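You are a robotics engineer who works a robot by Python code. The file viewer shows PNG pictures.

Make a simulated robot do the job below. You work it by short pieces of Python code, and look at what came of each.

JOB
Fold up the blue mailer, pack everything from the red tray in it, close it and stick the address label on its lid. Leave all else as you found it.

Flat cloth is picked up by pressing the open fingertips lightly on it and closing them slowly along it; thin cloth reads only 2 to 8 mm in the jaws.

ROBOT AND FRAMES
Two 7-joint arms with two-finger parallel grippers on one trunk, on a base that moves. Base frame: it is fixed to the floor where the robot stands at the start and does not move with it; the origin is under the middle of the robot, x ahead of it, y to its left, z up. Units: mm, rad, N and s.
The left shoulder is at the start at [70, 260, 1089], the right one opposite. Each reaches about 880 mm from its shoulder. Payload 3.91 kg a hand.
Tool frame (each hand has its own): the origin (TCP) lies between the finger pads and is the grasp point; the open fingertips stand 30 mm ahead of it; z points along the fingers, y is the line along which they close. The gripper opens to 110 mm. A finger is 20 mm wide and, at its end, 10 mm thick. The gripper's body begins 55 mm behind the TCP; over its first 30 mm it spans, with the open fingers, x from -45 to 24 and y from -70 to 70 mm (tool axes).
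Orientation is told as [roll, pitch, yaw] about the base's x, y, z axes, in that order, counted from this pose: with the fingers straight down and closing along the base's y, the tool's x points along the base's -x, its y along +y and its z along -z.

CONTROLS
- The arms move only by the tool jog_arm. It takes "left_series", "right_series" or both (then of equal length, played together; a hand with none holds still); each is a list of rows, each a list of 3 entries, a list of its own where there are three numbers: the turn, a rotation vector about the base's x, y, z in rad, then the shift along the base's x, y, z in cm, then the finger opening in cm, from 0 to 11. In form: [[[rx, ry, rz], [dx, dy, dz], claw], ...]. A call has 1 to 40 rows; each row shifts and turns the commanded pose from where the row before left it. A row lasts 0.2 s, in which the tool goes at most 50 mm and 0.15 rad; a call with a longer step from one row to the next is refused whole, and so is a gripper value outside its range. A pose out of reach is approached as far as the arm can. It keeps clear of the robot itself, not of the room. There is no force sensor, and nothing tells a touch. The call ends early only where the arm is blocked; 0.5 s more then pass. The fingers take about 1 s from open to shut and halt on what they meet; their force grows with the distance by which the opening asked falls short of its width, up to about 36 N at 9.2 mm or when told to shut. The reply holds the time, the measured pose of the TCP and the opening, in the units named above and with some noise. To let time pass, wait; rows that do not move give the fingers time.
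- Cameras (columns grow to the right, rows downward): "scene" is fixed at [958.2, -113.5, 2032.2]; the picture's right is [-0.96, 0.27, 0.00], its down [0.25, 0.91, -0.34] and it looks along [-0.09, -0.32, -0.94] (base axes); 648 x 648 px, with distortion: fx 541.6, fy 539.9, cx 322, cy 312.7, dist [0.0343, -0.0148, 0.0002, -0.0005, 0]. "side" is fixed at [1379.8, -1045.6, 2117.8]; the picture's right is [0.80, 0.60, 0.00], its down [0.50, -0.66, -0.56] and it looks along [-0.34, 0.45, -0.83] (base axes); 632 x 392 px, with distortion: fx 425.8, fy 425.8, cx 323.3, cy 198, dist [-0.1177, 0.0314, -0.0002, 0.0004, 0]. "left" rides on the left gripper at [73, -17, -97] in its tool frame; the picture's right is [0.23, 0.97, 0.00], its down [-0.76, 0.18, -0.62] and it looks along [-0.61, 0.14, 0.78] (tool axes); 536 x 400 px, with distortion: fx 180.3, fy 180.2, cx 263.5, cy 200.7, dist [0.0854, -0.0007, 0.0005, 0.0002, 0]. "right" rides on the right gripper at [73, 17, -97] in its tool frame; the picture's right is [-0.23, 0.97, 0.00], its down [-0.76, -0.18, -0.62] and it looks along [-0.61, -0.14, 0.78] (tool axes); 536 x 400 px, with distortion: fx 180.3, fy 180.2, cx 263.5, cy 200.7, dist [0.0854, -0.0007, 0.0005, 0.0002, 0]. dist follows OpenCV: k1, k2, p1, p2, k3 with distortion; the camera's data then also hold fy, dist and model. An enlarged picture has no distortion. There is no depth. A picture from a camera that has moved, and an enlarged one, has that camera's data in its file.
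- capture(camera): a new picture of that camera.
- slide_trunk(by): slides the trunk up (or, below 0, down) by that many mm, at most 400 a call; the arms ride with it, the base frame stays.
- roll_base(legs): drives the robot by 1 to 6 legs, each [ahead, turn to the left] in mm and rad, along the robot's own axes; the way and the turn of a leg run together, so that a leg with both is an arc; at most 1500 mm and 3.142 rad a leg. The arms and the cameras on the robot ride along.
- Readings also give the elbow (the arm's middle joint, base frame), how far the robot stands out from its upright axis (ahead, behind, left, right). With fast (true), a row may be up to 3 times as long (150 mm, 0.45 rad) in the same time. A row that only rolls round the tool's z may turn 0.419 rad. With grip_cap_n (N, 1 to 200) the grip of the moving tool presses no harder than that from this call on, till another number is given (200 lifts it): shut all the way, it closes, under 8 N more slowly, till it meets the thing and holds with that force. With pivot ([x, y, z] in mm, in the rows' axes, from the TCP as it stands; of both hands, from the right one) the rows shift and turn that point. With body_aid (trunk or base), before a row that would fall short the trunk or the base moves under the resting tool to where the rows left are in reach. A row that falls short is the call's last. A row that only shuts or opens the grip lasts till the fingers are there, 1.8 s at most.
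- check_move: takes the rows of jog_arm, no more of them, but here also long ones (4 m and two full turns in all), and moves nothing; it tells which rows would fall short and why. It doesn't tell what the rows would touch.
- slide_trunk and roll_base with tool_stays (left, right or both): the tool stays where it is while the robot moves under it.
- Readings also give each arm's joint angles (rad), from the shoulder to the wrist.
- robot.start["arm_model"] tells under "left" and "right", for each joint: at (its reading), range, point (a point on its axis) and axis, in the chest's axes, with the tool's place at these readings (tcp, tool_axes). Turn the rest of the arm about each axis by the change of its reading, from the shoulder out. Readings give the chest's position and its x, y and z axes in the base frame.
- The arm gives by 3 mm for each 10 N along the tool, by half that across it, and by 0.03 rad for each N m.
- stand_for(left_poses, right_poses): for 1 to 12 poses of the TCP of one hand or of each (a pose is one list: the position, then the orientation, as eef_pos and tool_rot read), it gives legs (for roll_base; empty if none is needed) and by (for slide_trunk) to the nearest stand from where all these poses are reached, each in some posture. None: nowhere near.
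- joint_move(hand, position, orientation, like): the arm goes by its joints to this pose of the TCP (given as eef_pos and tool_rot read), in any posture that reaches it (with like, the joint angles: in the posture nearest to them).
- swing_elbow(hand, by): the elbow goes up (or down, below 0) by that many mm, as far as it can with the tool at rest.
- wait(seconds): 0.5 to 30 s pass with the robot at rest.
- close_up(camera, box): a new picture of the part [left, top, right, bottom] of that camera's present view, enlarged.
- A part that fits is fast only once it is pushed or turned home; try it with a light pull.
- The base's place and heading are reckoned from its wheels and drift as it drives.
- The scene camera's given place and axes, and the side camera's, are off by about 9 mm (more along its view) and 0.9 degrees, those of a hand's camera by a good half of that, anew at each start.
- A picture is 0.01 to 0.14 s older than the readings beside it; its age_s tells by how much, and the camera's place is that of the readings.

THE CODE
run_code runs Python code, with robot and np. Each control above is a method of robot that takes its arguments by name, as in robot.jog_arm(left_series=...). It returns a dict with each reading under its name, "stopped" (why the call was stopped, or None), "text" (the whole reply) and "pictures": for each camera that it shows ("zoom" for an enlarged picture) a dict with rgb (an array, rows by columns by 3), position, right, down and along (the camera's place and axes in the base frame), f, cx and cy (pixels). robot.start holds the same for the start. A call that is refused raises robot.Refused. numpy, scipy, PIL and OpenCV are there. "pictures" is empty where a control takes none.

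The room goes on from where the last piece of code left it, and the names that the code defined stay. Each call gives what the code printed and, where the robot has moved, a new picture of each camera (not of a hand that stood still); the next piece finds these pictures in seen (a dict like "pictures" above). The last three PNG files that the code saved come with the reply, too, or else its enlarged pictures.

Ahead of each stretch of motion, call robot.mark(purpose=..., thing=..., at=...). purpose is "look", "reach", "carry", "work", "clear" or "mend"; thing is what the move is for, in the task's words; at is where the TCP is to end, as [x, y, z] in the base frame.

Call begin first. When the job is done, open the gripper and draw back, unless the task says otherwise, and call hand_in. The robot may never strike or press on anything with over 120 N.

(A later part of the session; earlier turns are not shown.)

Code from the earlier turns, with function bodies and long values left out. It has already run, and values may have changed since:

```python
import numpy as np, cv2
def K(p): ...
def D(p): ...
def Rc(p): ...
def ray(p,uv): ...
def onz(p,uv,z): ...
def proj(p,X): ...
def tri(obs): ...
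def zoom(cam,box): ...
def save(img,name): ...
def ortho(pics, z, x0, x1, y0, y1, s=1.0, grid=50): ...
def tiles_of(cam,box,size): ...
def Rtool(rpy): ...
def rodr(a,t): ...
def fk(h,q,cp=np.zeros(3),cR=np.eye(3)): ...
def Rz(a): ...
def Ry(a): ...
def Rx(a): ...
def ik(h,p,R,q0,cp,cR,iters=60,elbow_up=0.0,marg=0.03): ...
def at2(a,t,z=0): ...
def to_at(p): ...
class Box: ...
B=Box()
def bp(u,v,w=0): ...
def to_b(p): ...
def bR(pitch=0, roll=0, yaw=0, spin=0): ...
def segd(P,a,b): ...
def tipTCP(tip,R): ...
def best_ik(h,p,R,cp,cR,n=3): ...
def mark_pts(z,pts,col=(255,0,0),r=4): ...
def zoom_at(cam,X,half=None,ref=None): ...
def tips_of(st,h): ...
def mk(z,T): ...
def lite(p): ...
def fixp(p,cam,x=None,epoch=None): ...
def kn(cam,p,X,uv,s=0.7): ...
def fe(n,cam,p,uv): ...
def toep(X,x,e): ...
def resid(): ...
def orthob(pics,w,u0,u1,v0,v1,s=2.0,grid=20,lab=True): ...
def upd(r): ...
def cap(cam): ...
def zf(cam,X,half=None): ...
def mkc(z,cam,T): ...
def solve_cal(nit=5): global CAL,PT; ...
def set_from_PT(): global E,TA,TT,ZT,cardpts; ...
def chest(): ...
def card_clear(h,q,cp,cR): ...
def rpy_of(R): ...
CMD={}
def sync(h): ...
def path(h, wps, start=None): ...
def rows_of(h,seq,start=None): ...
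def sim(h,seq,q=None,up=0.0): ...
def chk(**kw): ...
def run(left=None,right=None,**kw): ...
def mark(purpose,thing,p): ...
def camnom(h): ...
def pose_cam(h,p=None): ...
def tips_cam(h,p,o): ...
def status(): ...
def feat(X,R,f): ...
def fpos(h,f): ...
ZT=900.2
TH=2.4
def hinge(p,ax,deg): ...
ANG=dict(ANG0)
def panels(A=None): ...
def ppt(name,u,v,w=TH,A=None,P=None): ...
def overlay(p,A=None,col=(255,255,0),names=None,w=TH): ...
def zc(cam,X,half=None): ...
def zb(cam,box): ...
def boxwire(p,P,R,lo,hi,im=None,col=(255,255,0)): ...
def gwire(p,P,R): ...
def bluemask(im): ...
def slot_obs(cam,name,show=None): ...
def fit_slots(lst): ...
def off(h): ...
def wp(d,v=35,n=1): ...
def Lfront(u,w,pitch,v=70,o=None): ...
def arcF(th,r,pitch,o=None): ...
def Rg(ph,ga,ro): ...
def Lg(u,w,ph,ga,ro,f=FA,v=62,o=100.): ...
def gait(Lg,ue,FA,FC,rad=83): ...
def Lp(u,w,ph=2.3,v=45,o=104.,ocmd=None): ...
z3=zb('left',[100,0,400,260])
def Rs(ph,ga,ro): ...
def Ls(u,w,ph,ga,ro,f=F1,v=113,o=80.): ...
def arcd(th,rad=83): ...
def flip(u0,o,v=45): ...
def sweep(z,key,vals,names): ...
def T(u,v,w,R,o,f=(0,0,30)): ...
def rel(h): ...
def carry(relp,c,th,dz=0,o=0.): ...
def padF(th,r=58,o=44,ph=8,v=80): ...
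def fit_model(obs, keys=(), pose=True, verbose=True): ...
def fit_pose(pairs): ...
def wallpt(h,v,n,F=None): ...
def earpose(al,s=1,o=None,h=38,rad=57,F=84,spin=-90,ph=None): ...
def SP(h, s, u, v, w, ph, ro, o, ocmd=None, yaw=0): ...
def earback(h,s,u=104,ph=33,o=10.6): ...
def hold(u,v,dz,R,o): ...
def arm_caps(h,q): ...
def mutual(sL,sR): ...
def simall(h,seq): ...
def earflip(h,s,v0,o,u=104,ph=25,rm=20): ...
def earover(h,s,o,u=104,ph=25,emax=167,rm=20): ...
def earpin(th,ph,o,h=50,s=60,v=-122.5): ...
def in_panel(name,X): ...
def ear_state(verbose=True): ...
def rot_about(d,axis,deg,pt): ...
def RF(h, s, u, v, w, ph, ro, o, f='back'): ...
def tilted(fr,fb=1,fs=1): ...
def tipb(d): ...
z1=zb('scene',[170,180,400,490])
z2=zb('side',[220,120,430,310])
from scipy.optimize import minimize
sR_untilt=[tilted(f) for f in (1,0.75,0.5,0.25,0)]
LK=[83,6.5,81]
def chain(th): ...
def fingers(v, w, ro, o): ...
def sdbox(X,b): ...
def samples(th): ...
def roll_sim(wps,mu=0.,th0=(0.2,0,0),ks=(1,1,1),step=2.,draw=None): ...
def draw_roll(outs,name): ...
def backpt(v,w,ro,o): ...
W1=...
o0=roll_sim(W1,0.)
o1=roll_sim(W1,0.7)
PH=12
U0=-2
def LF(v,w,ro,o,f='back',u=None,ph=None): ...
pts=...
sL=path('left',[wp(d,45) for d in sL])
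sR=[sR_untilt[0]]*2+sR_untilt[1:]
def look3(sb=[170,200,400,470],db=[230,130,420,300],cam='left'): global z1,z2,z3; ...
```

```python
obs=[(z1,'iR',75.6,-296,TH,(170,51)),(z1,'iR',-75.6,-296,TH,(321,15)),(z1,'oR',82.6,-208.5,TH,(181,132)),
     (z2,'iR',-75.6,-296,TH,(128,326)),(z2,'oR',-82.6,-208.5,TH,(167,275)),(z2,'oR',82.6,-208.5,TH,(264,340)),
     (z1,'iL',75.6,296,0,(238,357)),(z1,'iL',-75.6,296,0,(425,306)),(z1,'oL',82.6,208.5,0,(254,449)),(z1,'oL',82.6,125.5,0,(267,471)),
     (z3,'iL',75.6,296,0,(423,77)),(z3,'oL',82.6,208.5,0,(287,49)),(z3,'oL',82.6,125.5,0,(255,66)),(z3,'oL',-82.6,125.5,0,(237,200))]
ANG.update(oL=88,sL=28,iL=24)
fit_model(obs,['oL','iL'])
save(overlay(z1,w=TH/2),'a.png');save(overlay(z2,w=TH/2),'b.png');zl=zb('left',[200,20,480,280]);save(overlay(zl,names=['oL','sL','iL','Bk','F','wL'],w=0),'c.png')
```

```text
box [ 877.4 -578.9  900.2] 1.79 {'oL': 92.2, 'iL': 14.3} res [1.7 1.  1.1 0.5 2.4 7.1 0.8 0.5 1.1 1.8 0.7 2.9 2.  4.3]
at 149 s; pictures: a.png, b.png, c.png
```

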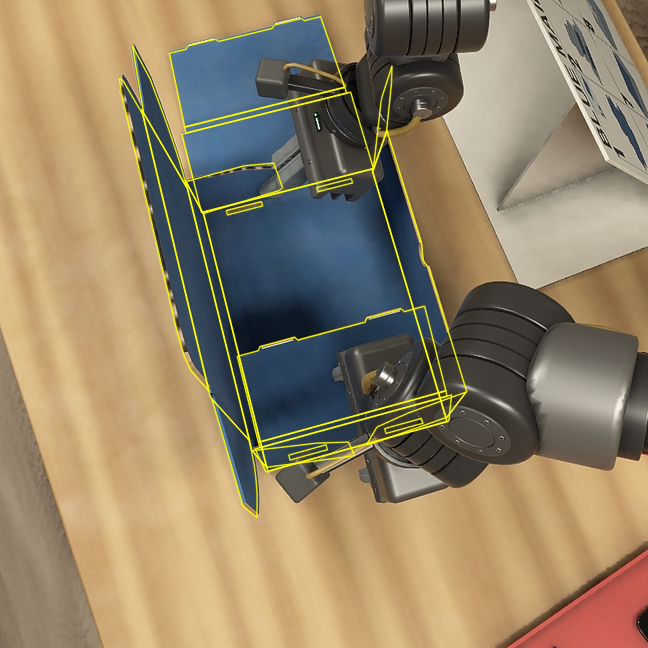

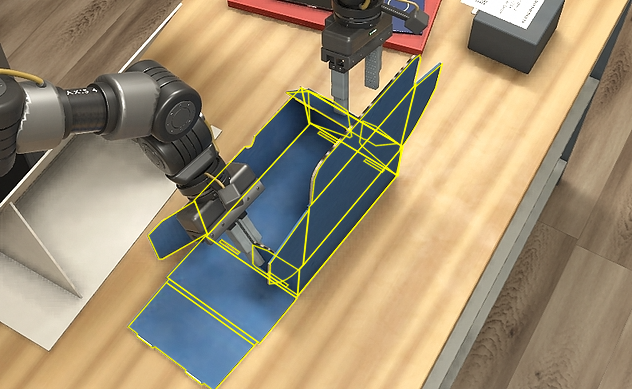

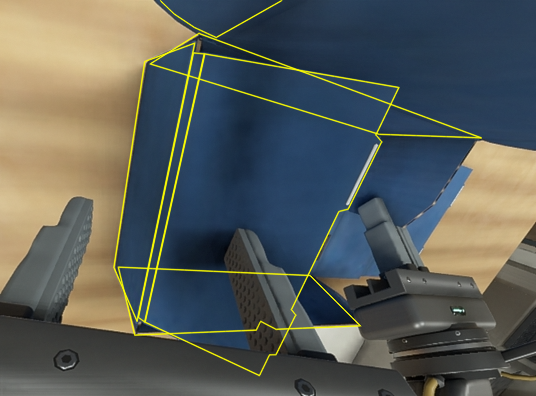

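```python
VO=127.5
pts=[LF(80,110,15,70,'pad'),LF(70,97,15,70,'pad'),LF(68,85,14,63,'pad'),LF(VO,57,9,60,'out'),LF(VO,46,4,57,'out'),LF(VO,38,0,53,'out')]
pts+=[LF(VO,w,0,o,'out') for w,o in ((36,45),(34,37),(32,29),(31,22),(30,16),(30,11))]+[LF(122.0+3.5,30,0,7,'out')]
sL=path('left',[wp(d,45) for d in pts])
print(len(sL),simall('left',sL),mutual(sL,[]))
mark('work','blue mailer left inner wall',sL[-1]['p'])
r=run(left=sL)
status()
look3(cam='left')
zr=zb('right',[10,90,170,340]);save(zr['rgb'],'c.png')
```

```text
13 ([165, 165, 163, 144, 125, 110, 111, 113, 115, 117, 119, 120, 120], 0, array([ 1.63, -0.  , -2.04,  0.88, -1.09,  0.19, -0.73])) [117, 108, 108, 101, 88, 80, 83, 87, 90, 94, 96, 99, 99]
left tip(box) [ -1.6 120.   32. ] meas-cmd [ 0.2 -1.9  2. ] [-0.004 -0.008  0.005] open 9.5 q [ 1.63  0.01 -2.02  0.91 -1.09  0.16 -0.72] card 121
right tip(box) [  18.8 -122.4   32.1] meas-cmd [ 0.3 -0.7  3.4] [-0.    -0.013 -0.   ] open 1.9 q [ 1.67  0.23 -2.11  1.52 -0.98 -0.55 -0.14] card 26
t 152.4 chest [272.4, -524.8, 1269.3]
at 152 s; pictures: scene, left, side, a.png, b.png, c.png
```

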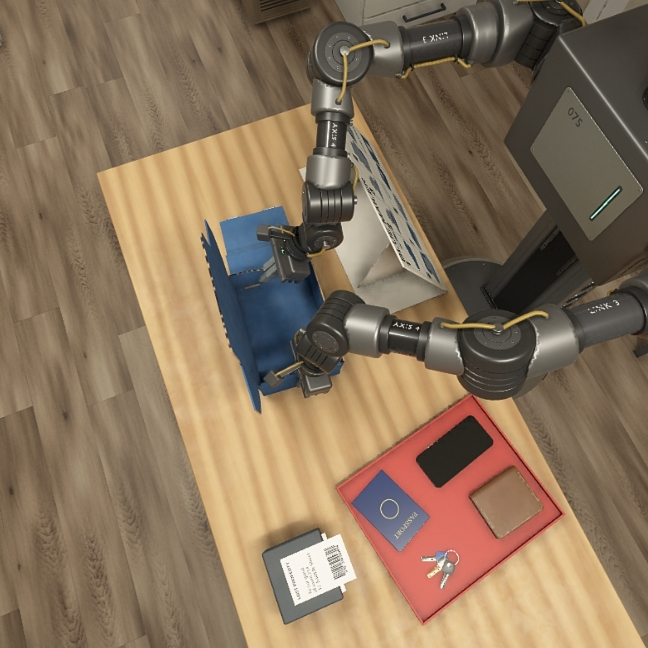

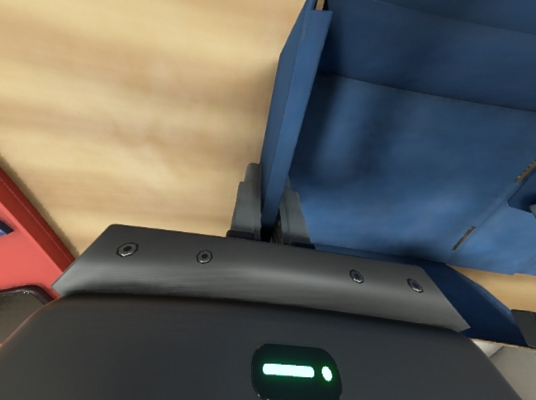

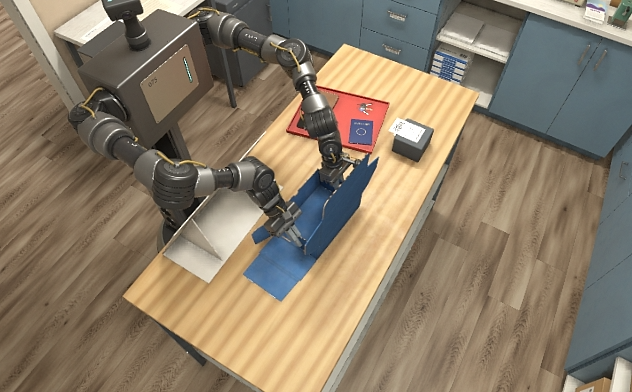

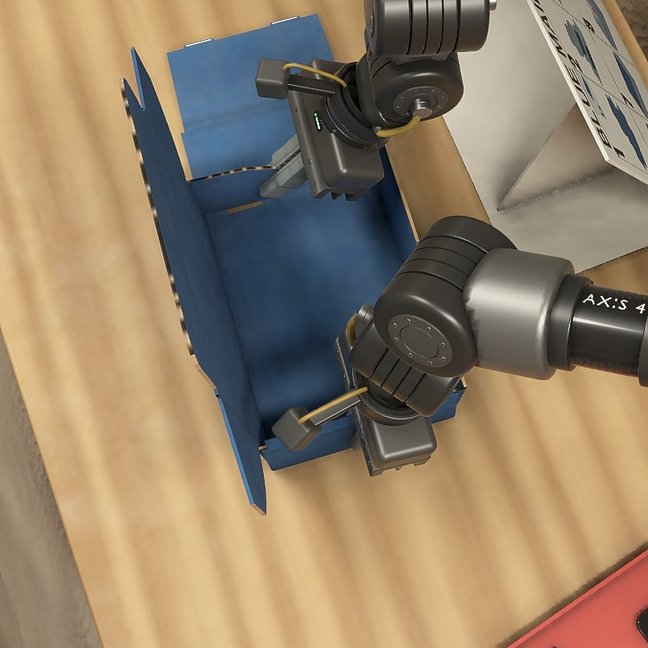

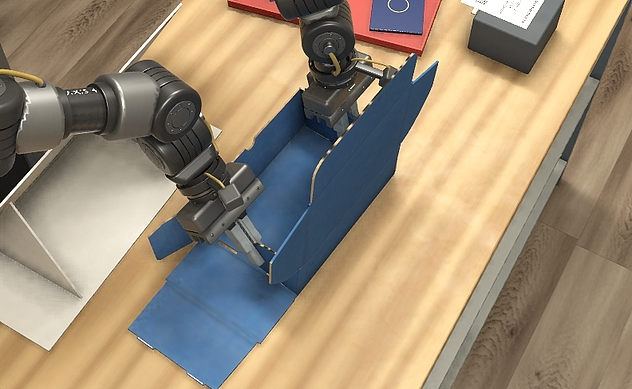

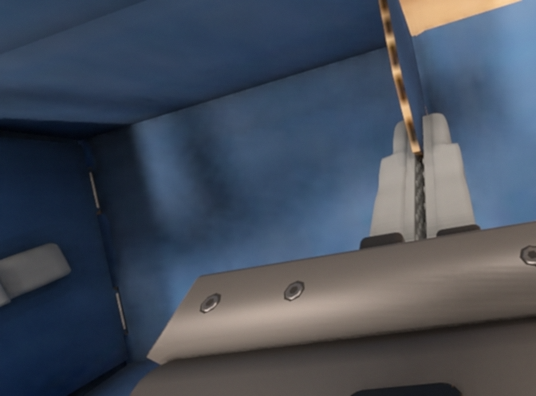

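```python
print(r['text'])
zr=zb('right',[10,180,130,330]);g=(255*(zr['rgb']/255.)**0.6).astype(np.uint8);save(cv2.resize(g,None,fx=2,fy=2,interpolation=cv2.INTER_CUBIC),'a.png')
zd=zc('side',[bp(-40,119,10)],None) if False else zb('side',[305,160,355,200]);save((255*(zd['rgb']/255.)**0.7).astype(np.uint8),'b.png')
zl=zb('left',[220,0,380,260]);save(cv2.resize((255*(zl['rgb']/255.)**0.6).astype(np.uint8),None,fx=2,fy=2,interpolation=cv2.INTER_CUBIC),'c.png')
```

```text
time: 152.4
left_eef_pos: [937.8, -327.7, 961.5]
left_tool_rot: [0.001, 0.216, -3.105]
left_opening: 9.5
left_joint angles: [1.634, 0.01, -2.021, 0.909, -1.093, 0.162, -0.717]
left_elbow: [680.8, -222.6, 1282.4]
right_eef_pos: [955.3, -567.9, 956.1]
right_tool_rot: [0.001, 0.668, -3.137]
right_opening: 1.9
right_joint angles: [1.669, 0.229, -2.107, 1.525, -0.979, -0.545, -0.136]
right_elbow: [760.9, -769.0, 1290.7]
left joints allow a turn about the tool's z of: [2.618, -4.189]
trunk travel left (down, up): [-778.0, 162.0]
robot x, y, heading: [271.7, -518.1, 0.153]
stands out: [762.0, 284.0, 327.0, 398.0]
chest position: [272.4, -524.8, 1269.3]
chest axes: [[0.9877, 0.1561, 0.001], [-0.1561, 0.9877, 0.0005], [-0.0009, -0.0006, 1.0]]
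at 152 s; pictures: a.png, b.png, c.png
```

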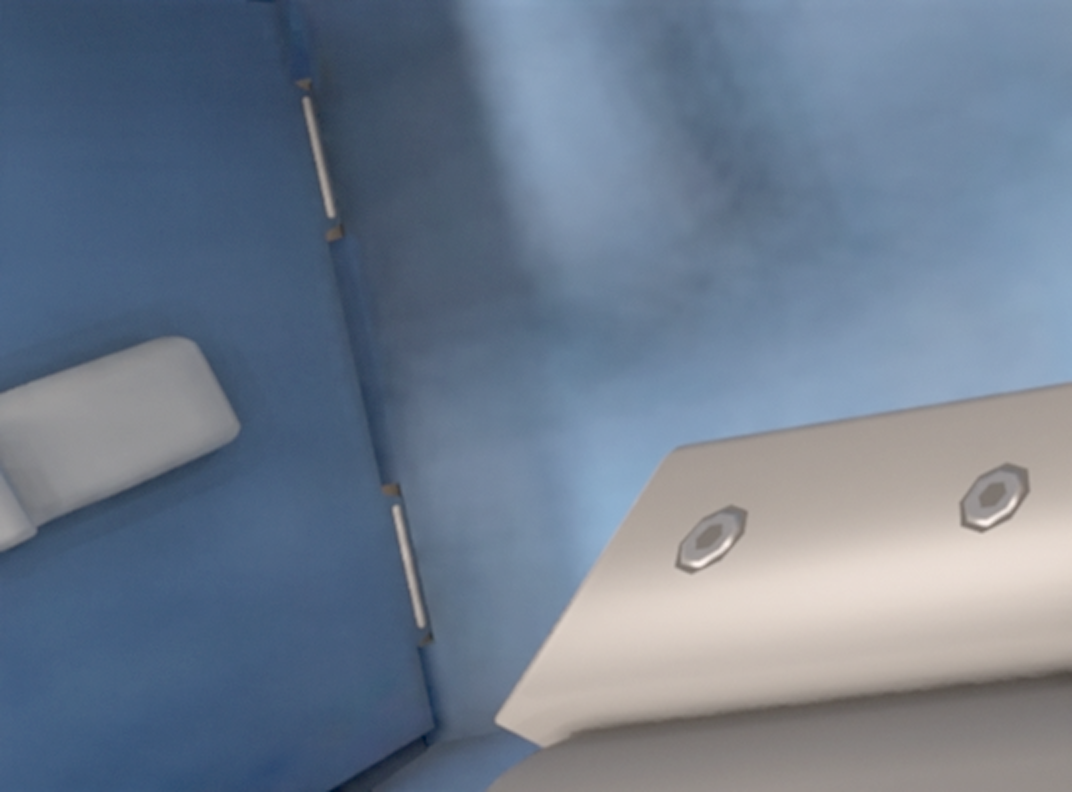

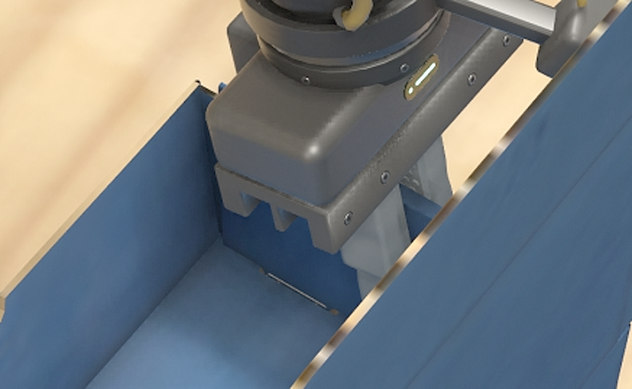

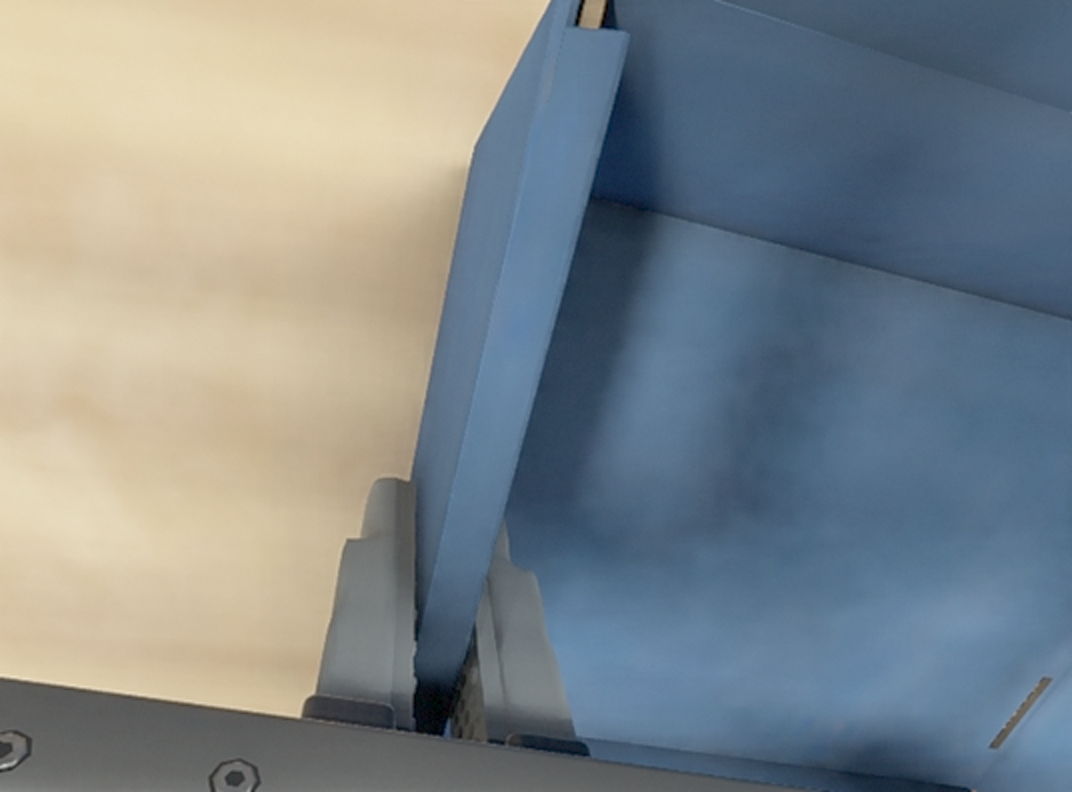

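```python
sL=[LF(122.5+1.5,30,0,3,'out'),LF(122.5+1.5,30,0,3,'out'),LF(122.5+1.5,26,0,3,'out'),LF(122.5+1.5,22,0,3,'out')]
mark('work','blue mailer left inner wall',sL[-1]['p'])
r=run(left=sL);print(r['text'][:200])
status()
def gam(im,g=0.6,s=1):
    im=(255*(im/255.)**g).astype(np.uint8)
    return im if s==1 else cv2.resize(im,None,fx=s,fy=s,interpolation=cv2.INTER_CUBIC)
zr=zb('right',[10,180,130,330]);save(gam(zr['rgb'],0.6,2),'a.png')
zd=zb('side',[305,160,355,200]);save(gam(zd['rgb'],0.7),'b.png')
zl=zb('left',[220,0,380,260]);save(gam(zl['rgb'],0.6,2),'c.png')
```

```text
time: 153.7
left_eef_pos: [939.5, -327.8, 961.2]
left_tool_rot: [-0.002, 0.217, -3.109]
left_opening: 8.8
left_joint angles: [1.632, 0.005, -2.026, 0.895, -1.094, 0.169, -0.728]
left_elbow: [679.9, -2
left tip(box) [ -1.7 122.5  32.1] meas-cmd [ 0.1 -0.  10.1] [ 0.003 -0.005  0.001] open 8.8 q [ 1.63  0.   -2.03  0.9  -1.09  0.17 -0.73] card 121
right tip(box) [  18.5 -122.3   32.1] meas-cmd [ 0.  -0.7  3.4] [ 0.    -0.012  0.001] open 1.9 q [ 1.67  0.23 -2.11  1.52 -0.98 -0.54 -0.14] card 25
t 153.7 chest [271.0, -524.9, 1270.3]
at 154 s; pictures: scene, side, a.png, b.png, c.png
```

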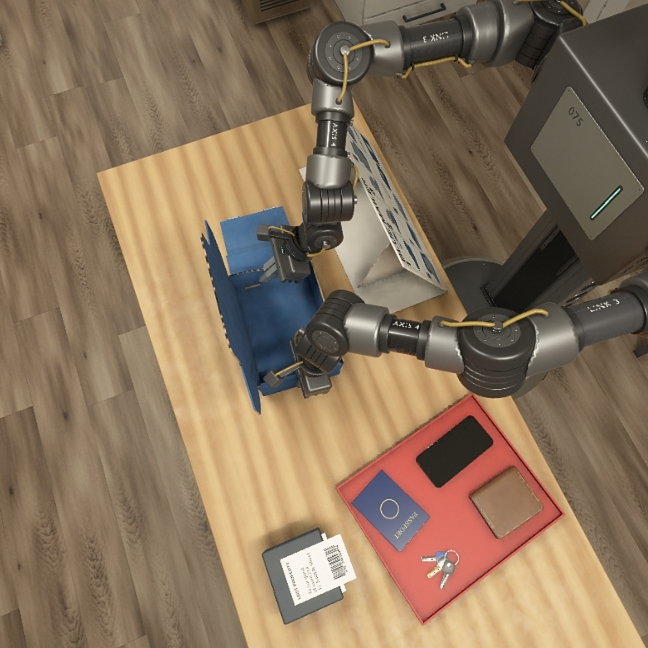

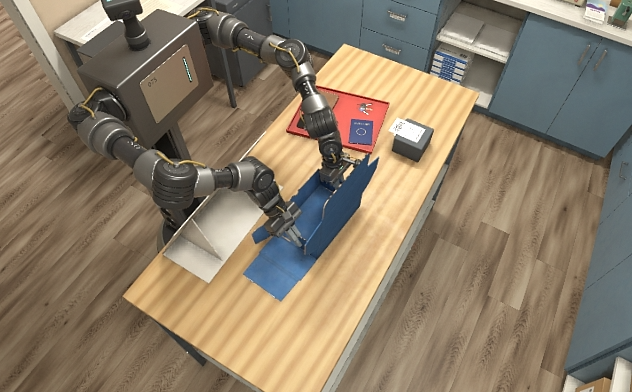

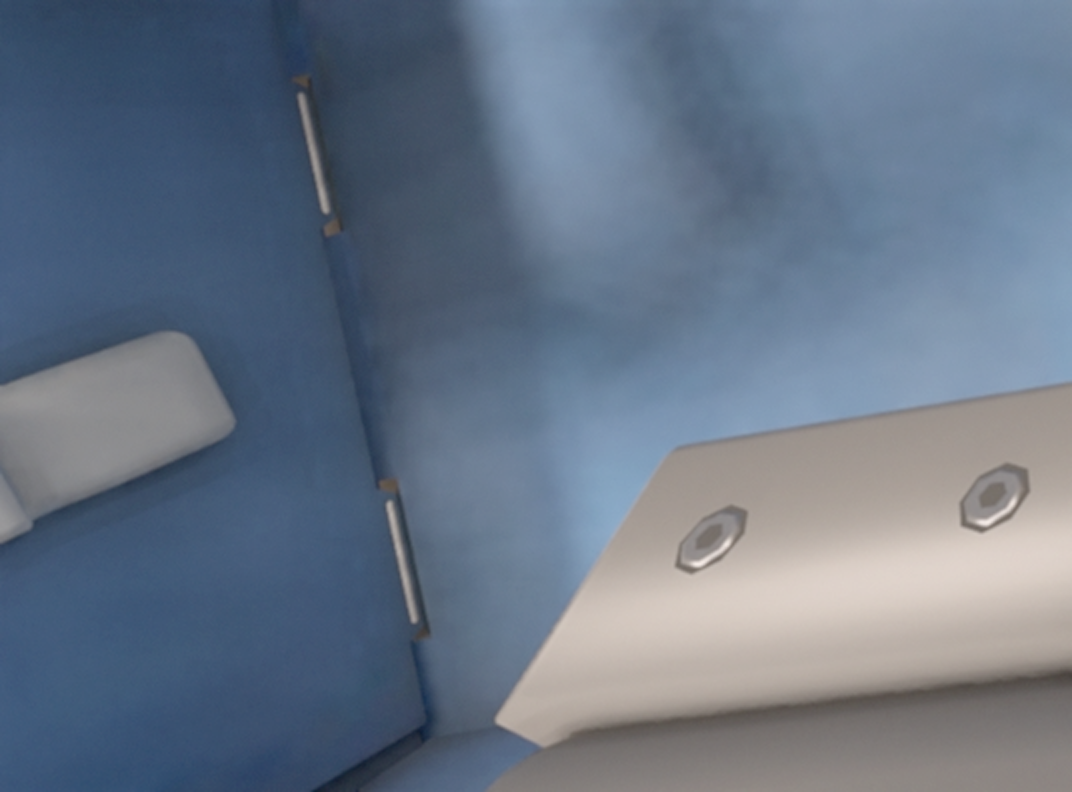

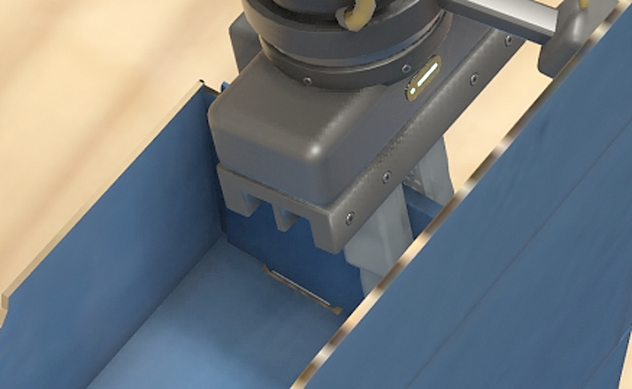

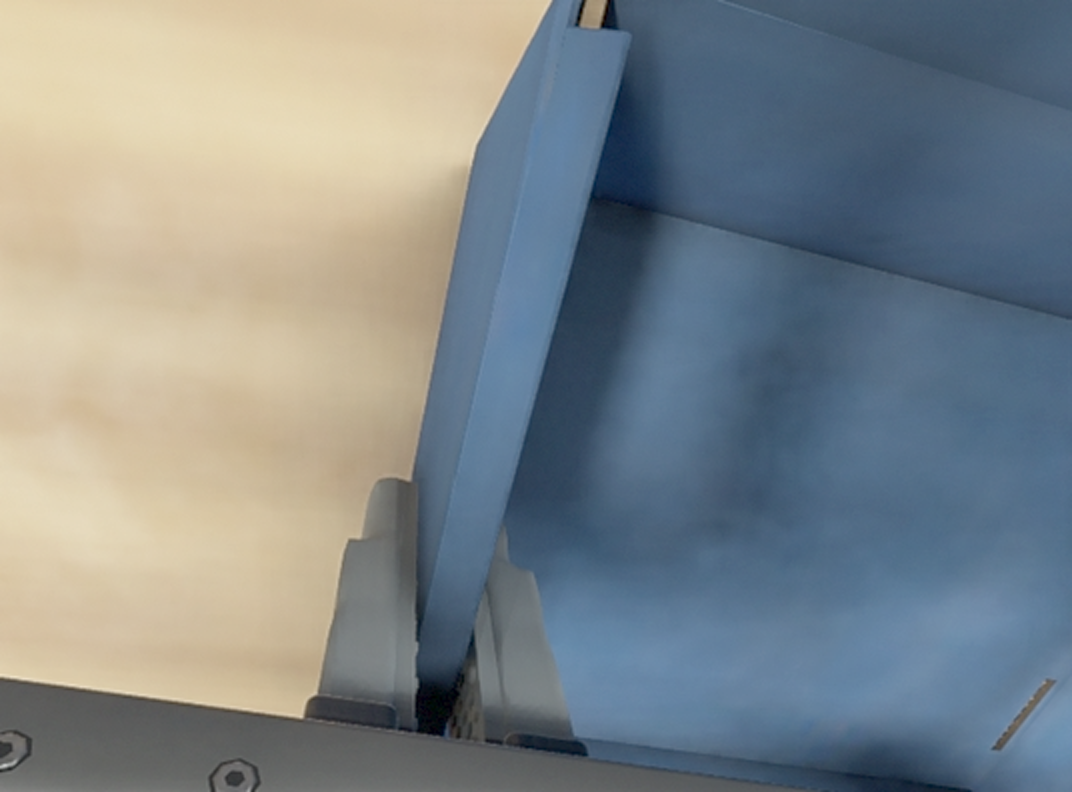

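```python
sL=[LF(122.5+1.5,19,0,3,'out'),LF(122.5+1.5,17,0,3,'out')]
r=run(left=sL,grip_cap_n=16);print(r['text'][:200])
status()
zr=zb('right',[10,180,130,330]);save(gam(zr['rgb'],0.6,2),'a.png')
zd=zb('side',[305,160,355,200]);save(gam(zd['rgb'],0.7),'b.png')
zl=zb('left',[220,0,380,260]);save(gam(zl['rgb'],0.6,2),'c.png')
```

```text
time: 154.3
left_eef_pos: [939.5, -327.7, 961.2]
left_tool_rot: [-0.002, 0.217, -3.109]
left_opening: 8.8
left_joint angles: [1.628, 0.002, -2.028, 0.887, -1.093, 0.173, -0.731]
left_elbow: [678.2, -2
left tip(box) [ -1.7 122.7  32.1] meas-cmd [ 0.1  0.1 15.1] [ 0.002 -0.006  0.002] open 8.8 q [ 1.63  0.   -2.03  0.89 -1.09  0.17 -0.73] card 121
right tip(box) [  16.2 -122.7   32.4] meas-cmd [-2.3 -1.2  3.7] [ 0.001 -0.011  0.002] open 1.9 q [ 1.66  0.23 -2.11  1.52 -0.97 -0.54 -0.14] card 25
t 154.3 chest [270.8, -524.2, 1270.7]
at 154 s; pictures: scene, side, a.png, b.png, c.png
```

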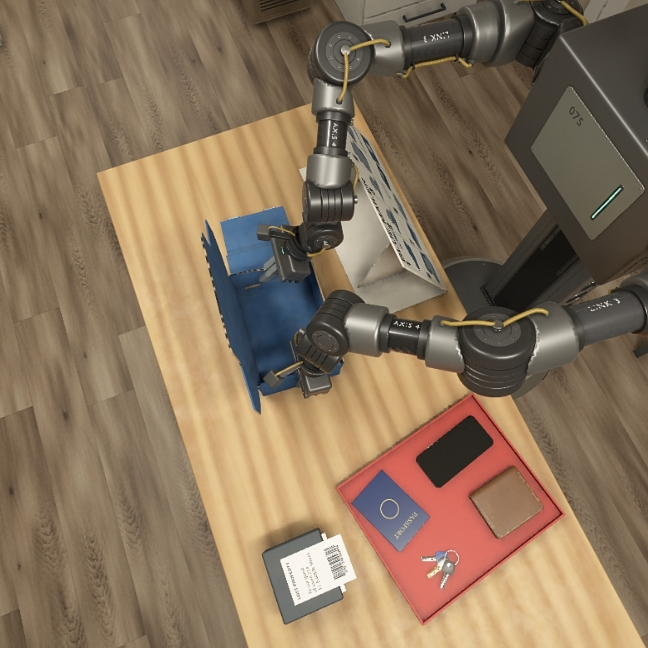

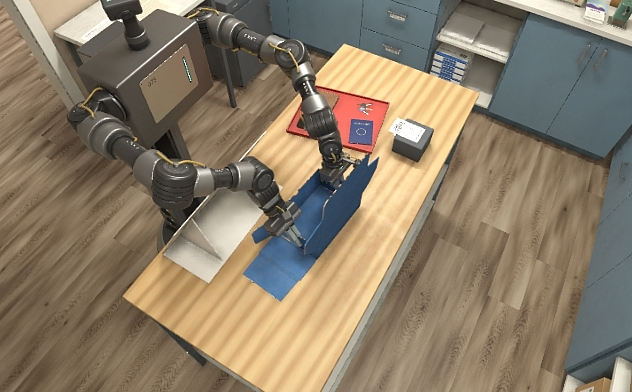

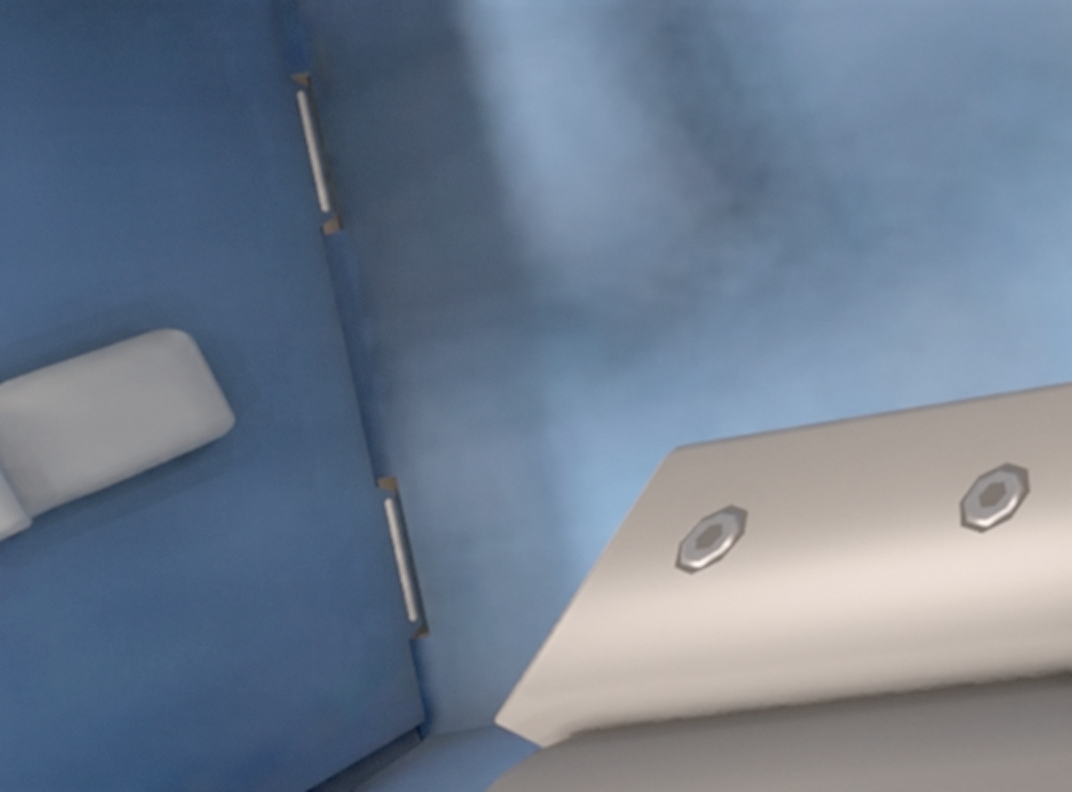

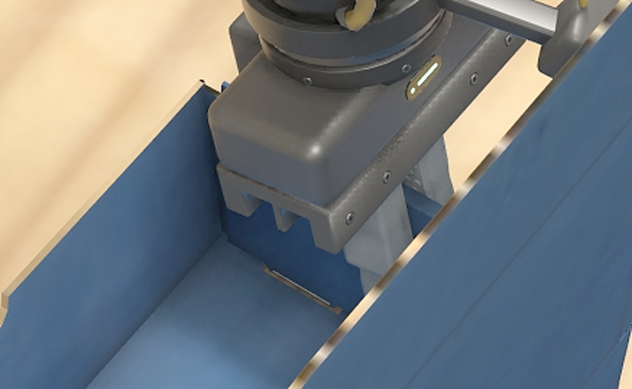

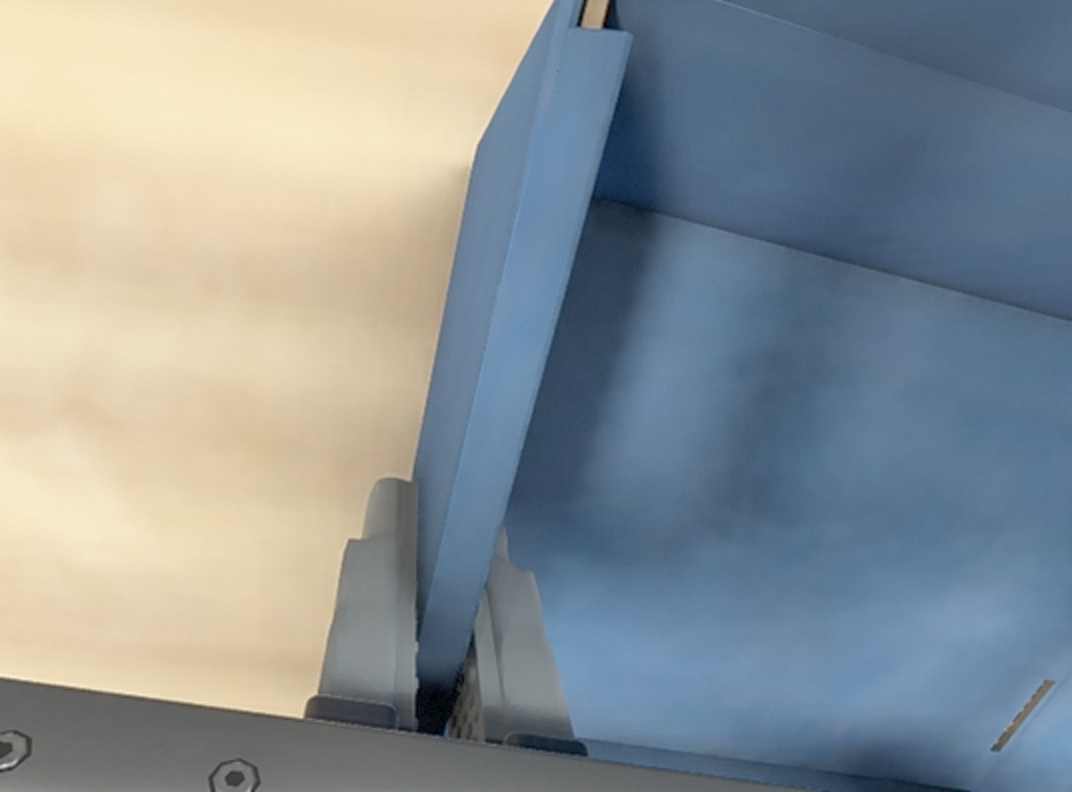

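```python
r=run(left=[LF(122.5+1.5,27,0,3,'out')],grip_cap_n=200)
status()
ANG.update(oL=90,sL=90,iL=90,F=88,eFL=90,eBL=90)
zr=zb('right',[40,190,85,250]);zr2=zb('right',[45,255,90,315])
def ov(p,s=2,g=0.6,**kw):
    q=dict(p);q['rgb']=gam(p['rgb'],g);return overlay(q,**kw)
a=np.hstack([gam(zr['rgb'],.55),ov(zr,g=.55,names=['iL','slotLb','slotLf'],w=0)]);b=np.hstack([gam(zr2['rgb'],.55),ov(zr2,g=.55,names=['iL','slotLb','slotLf'],w=0)])
save(cv2.resize(a,None,fx=2,fy=2,interpolation=cv2.INTER_CUBIC),'a.png');save(cv2.resize(b,None,fx=2,fy=2,interpolation=cv2.INTER_CUBIC),'b.png')
zd=zb('side',[318,178,340,196]);save(np.hstack([gam(zd['rgb'],.7),ov(zd,g=.7,names=['iL','slotLb','slotLf'],w=0)]),'c.png')
print(zr['rgb'].shape,zr['f'],zd['rgb'].shape,to_b(zr['position']))
```

```text
left tip(box) [ -1.7 122.7  32.1] meas-cmd [0.1 0.1 5.1] [ 0.003 -0.006  0.002] open 8.7 q [ 1.63  0.01 -2.02  0.9  -1.1   0.17 -0.72] card 121
right tip(box) [  16.1 -122.5   32.4] meas-cmd [-2.3 -0.9  3.7] [ 0.001 -0.011 -0.001] open 1.9 q [ 1.67  0.23 -2.11  1.52 -0.98 -0.55 -0.13] card 25
t 154.8 chest [270.8, -524.0, 1269.9]
(396, 536, 3) 1278.1 (389, 632, 3) [  -5.233 -136.752  178.979]
at 155 s; pictures: scene, side, c.png
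```

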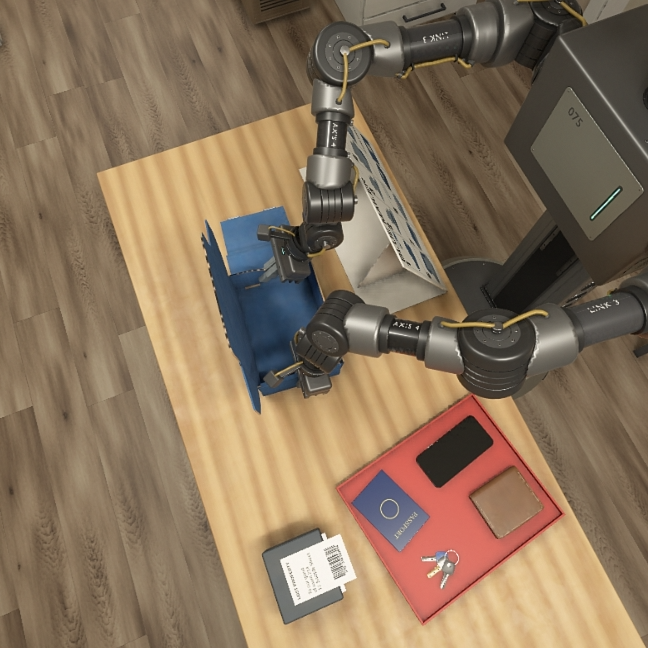

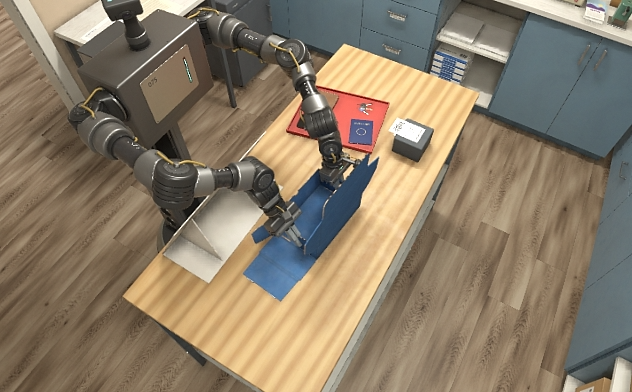

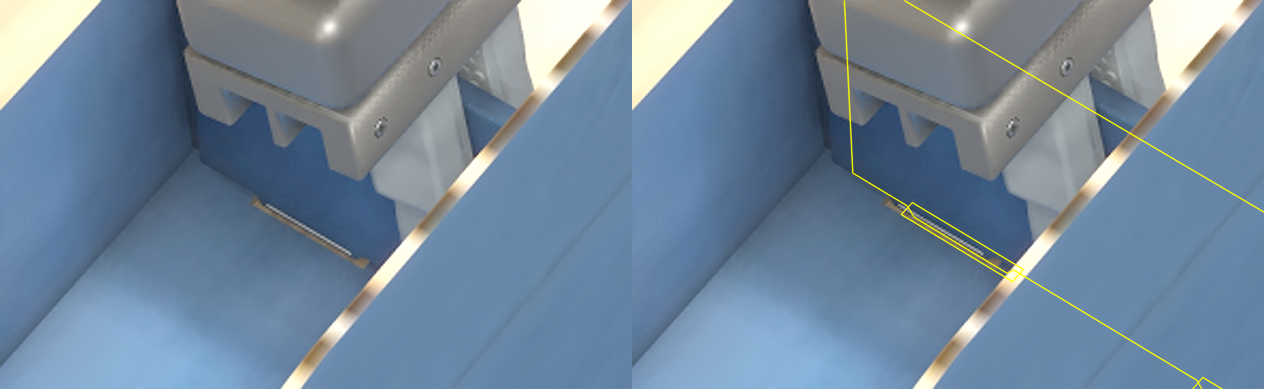

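View a.png

```text
The path a.png is not an absolute path, it should start with `/`. Maybe you meant /a.png?
```

```python
save(cv2.resize(a,None,fx=1.5,fy=1.5,interpolation=cv2.INTER_CUBIC),'a.png');save(cv2.resize(b,None,fx=1.5,fy=1.5,interpolation=cv2.INTER_CUBIC),'b.png')
save(gam(zd['rgb'][150:320,170:420],.7,5),'c.png')
```

```text
at 155 s; pictures: a.png, b.png, c.png
```

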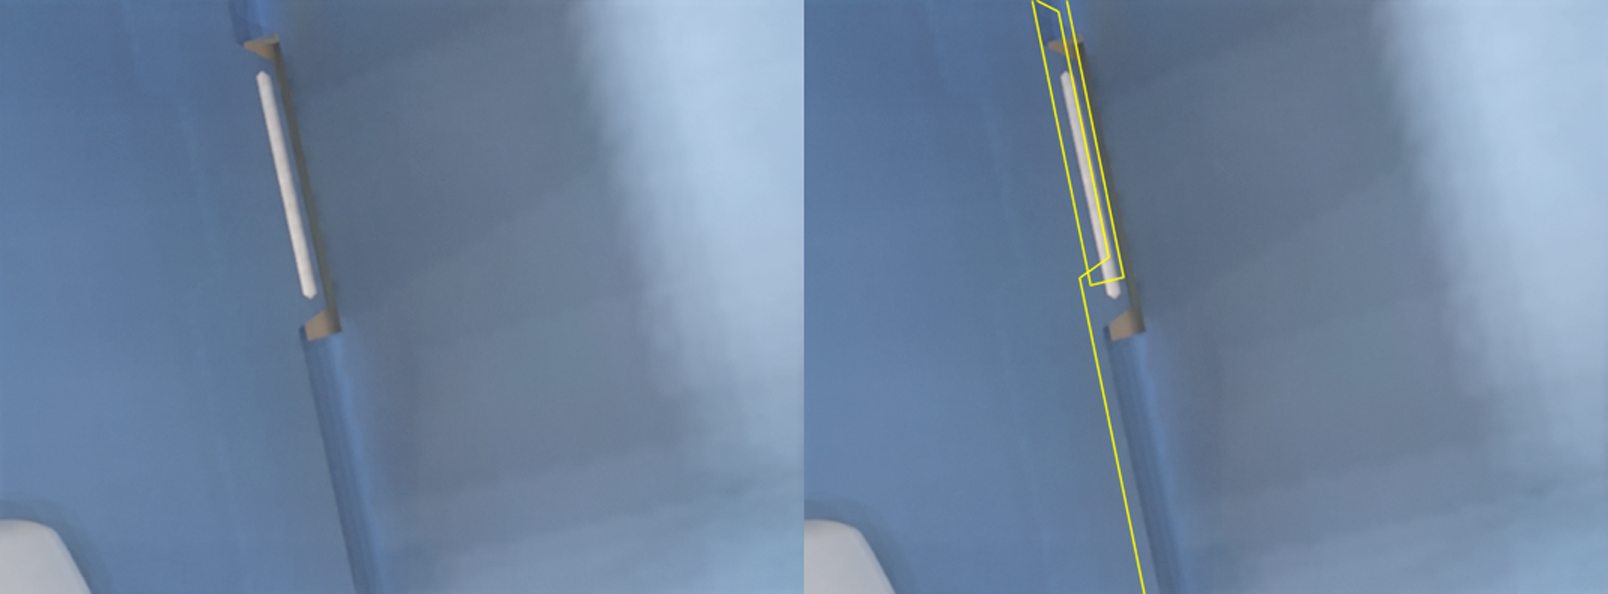

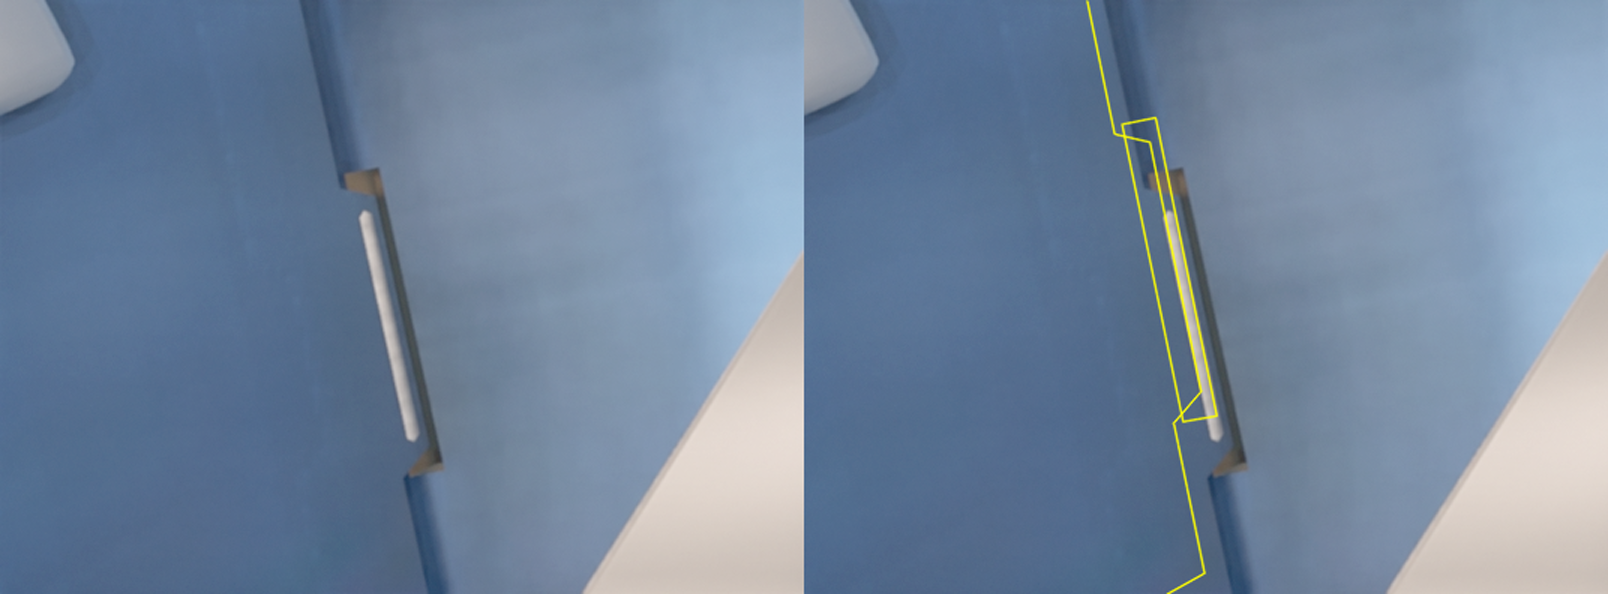

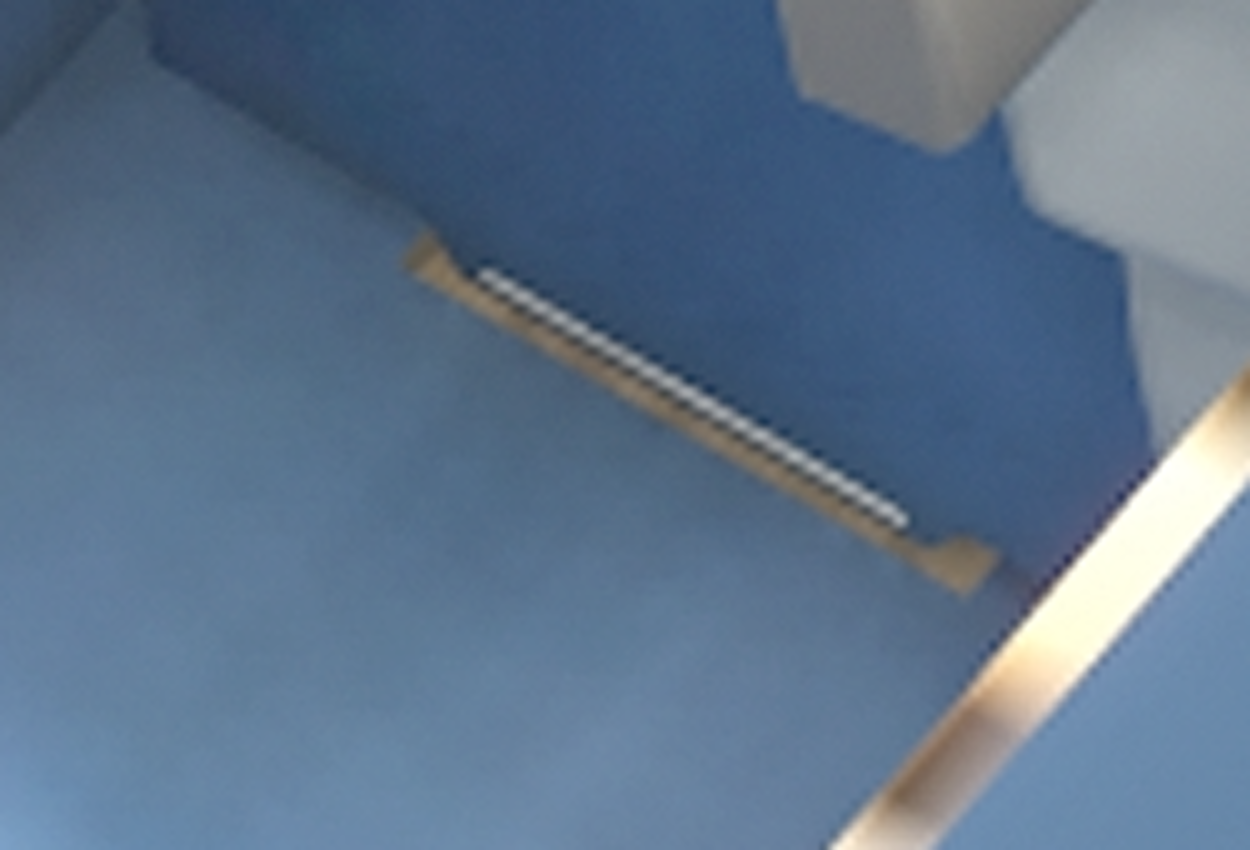

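```python
o=9.5
sL=[LF(125.0+o/2,w,ro,o,'out') for w,ro in ((29,-4.5),(28,-4.5),(24,-4.5),(20,-4.5),(17,-4.5))]
mark('work','blue mailer left inner wall',sL[-1]['p'])
r=run(left=sL);print(r['text'][:100])
status()
def tabs_left():
    zr=zb('right',[40,190,85,250]);zr2=zb('right',[45,255,90,315])
    save(cv2.resize(np.hstack([gam(zr['rgb'],.55),gam(zr2['rgb'],.55)]),None,fx=1.5,fy=1.5,interpolation=cv2.INTER_CUBIC),'a.png')
    zd=zb('side',[318,178,340,196]);save(gam(zd['rgb'],.7,2),'b.png')
    zl=zb('left',[220,0,380,260]);save(gam(zl['rgb'],0.6,2),'c.png')
tabs_left()
```

```text
time: 156.2
left_eef_pos: [939.4, -325.7, 954.1]
left_tool_rot: [-0.061, 0.217, -3.121]
left_opening
left tip(box) [ -2.3 125.3  25. ] meas-cmd [-0.6  0.9  8.3] [-0.021 -0.009  0.002] open 12.0 q [ 1.62 -0.04 -2.06  0.85 -1.11  0.16 -0.73] card 108
right tip(box) [  17.5 -119.6   32.4] meas-cmd [-1.1  1.9  3.7] [ 0.003 -0.011  0.003] open 1.9 q [ 1.67  0.23 -2.11  1.52 -0.98 -0.54 -0.14] card 24
t 156.2 chest [271.0, -523.9, 1268.8]
at 156 s; pictures: scene, left, side, a.png, b.png, c.png
```

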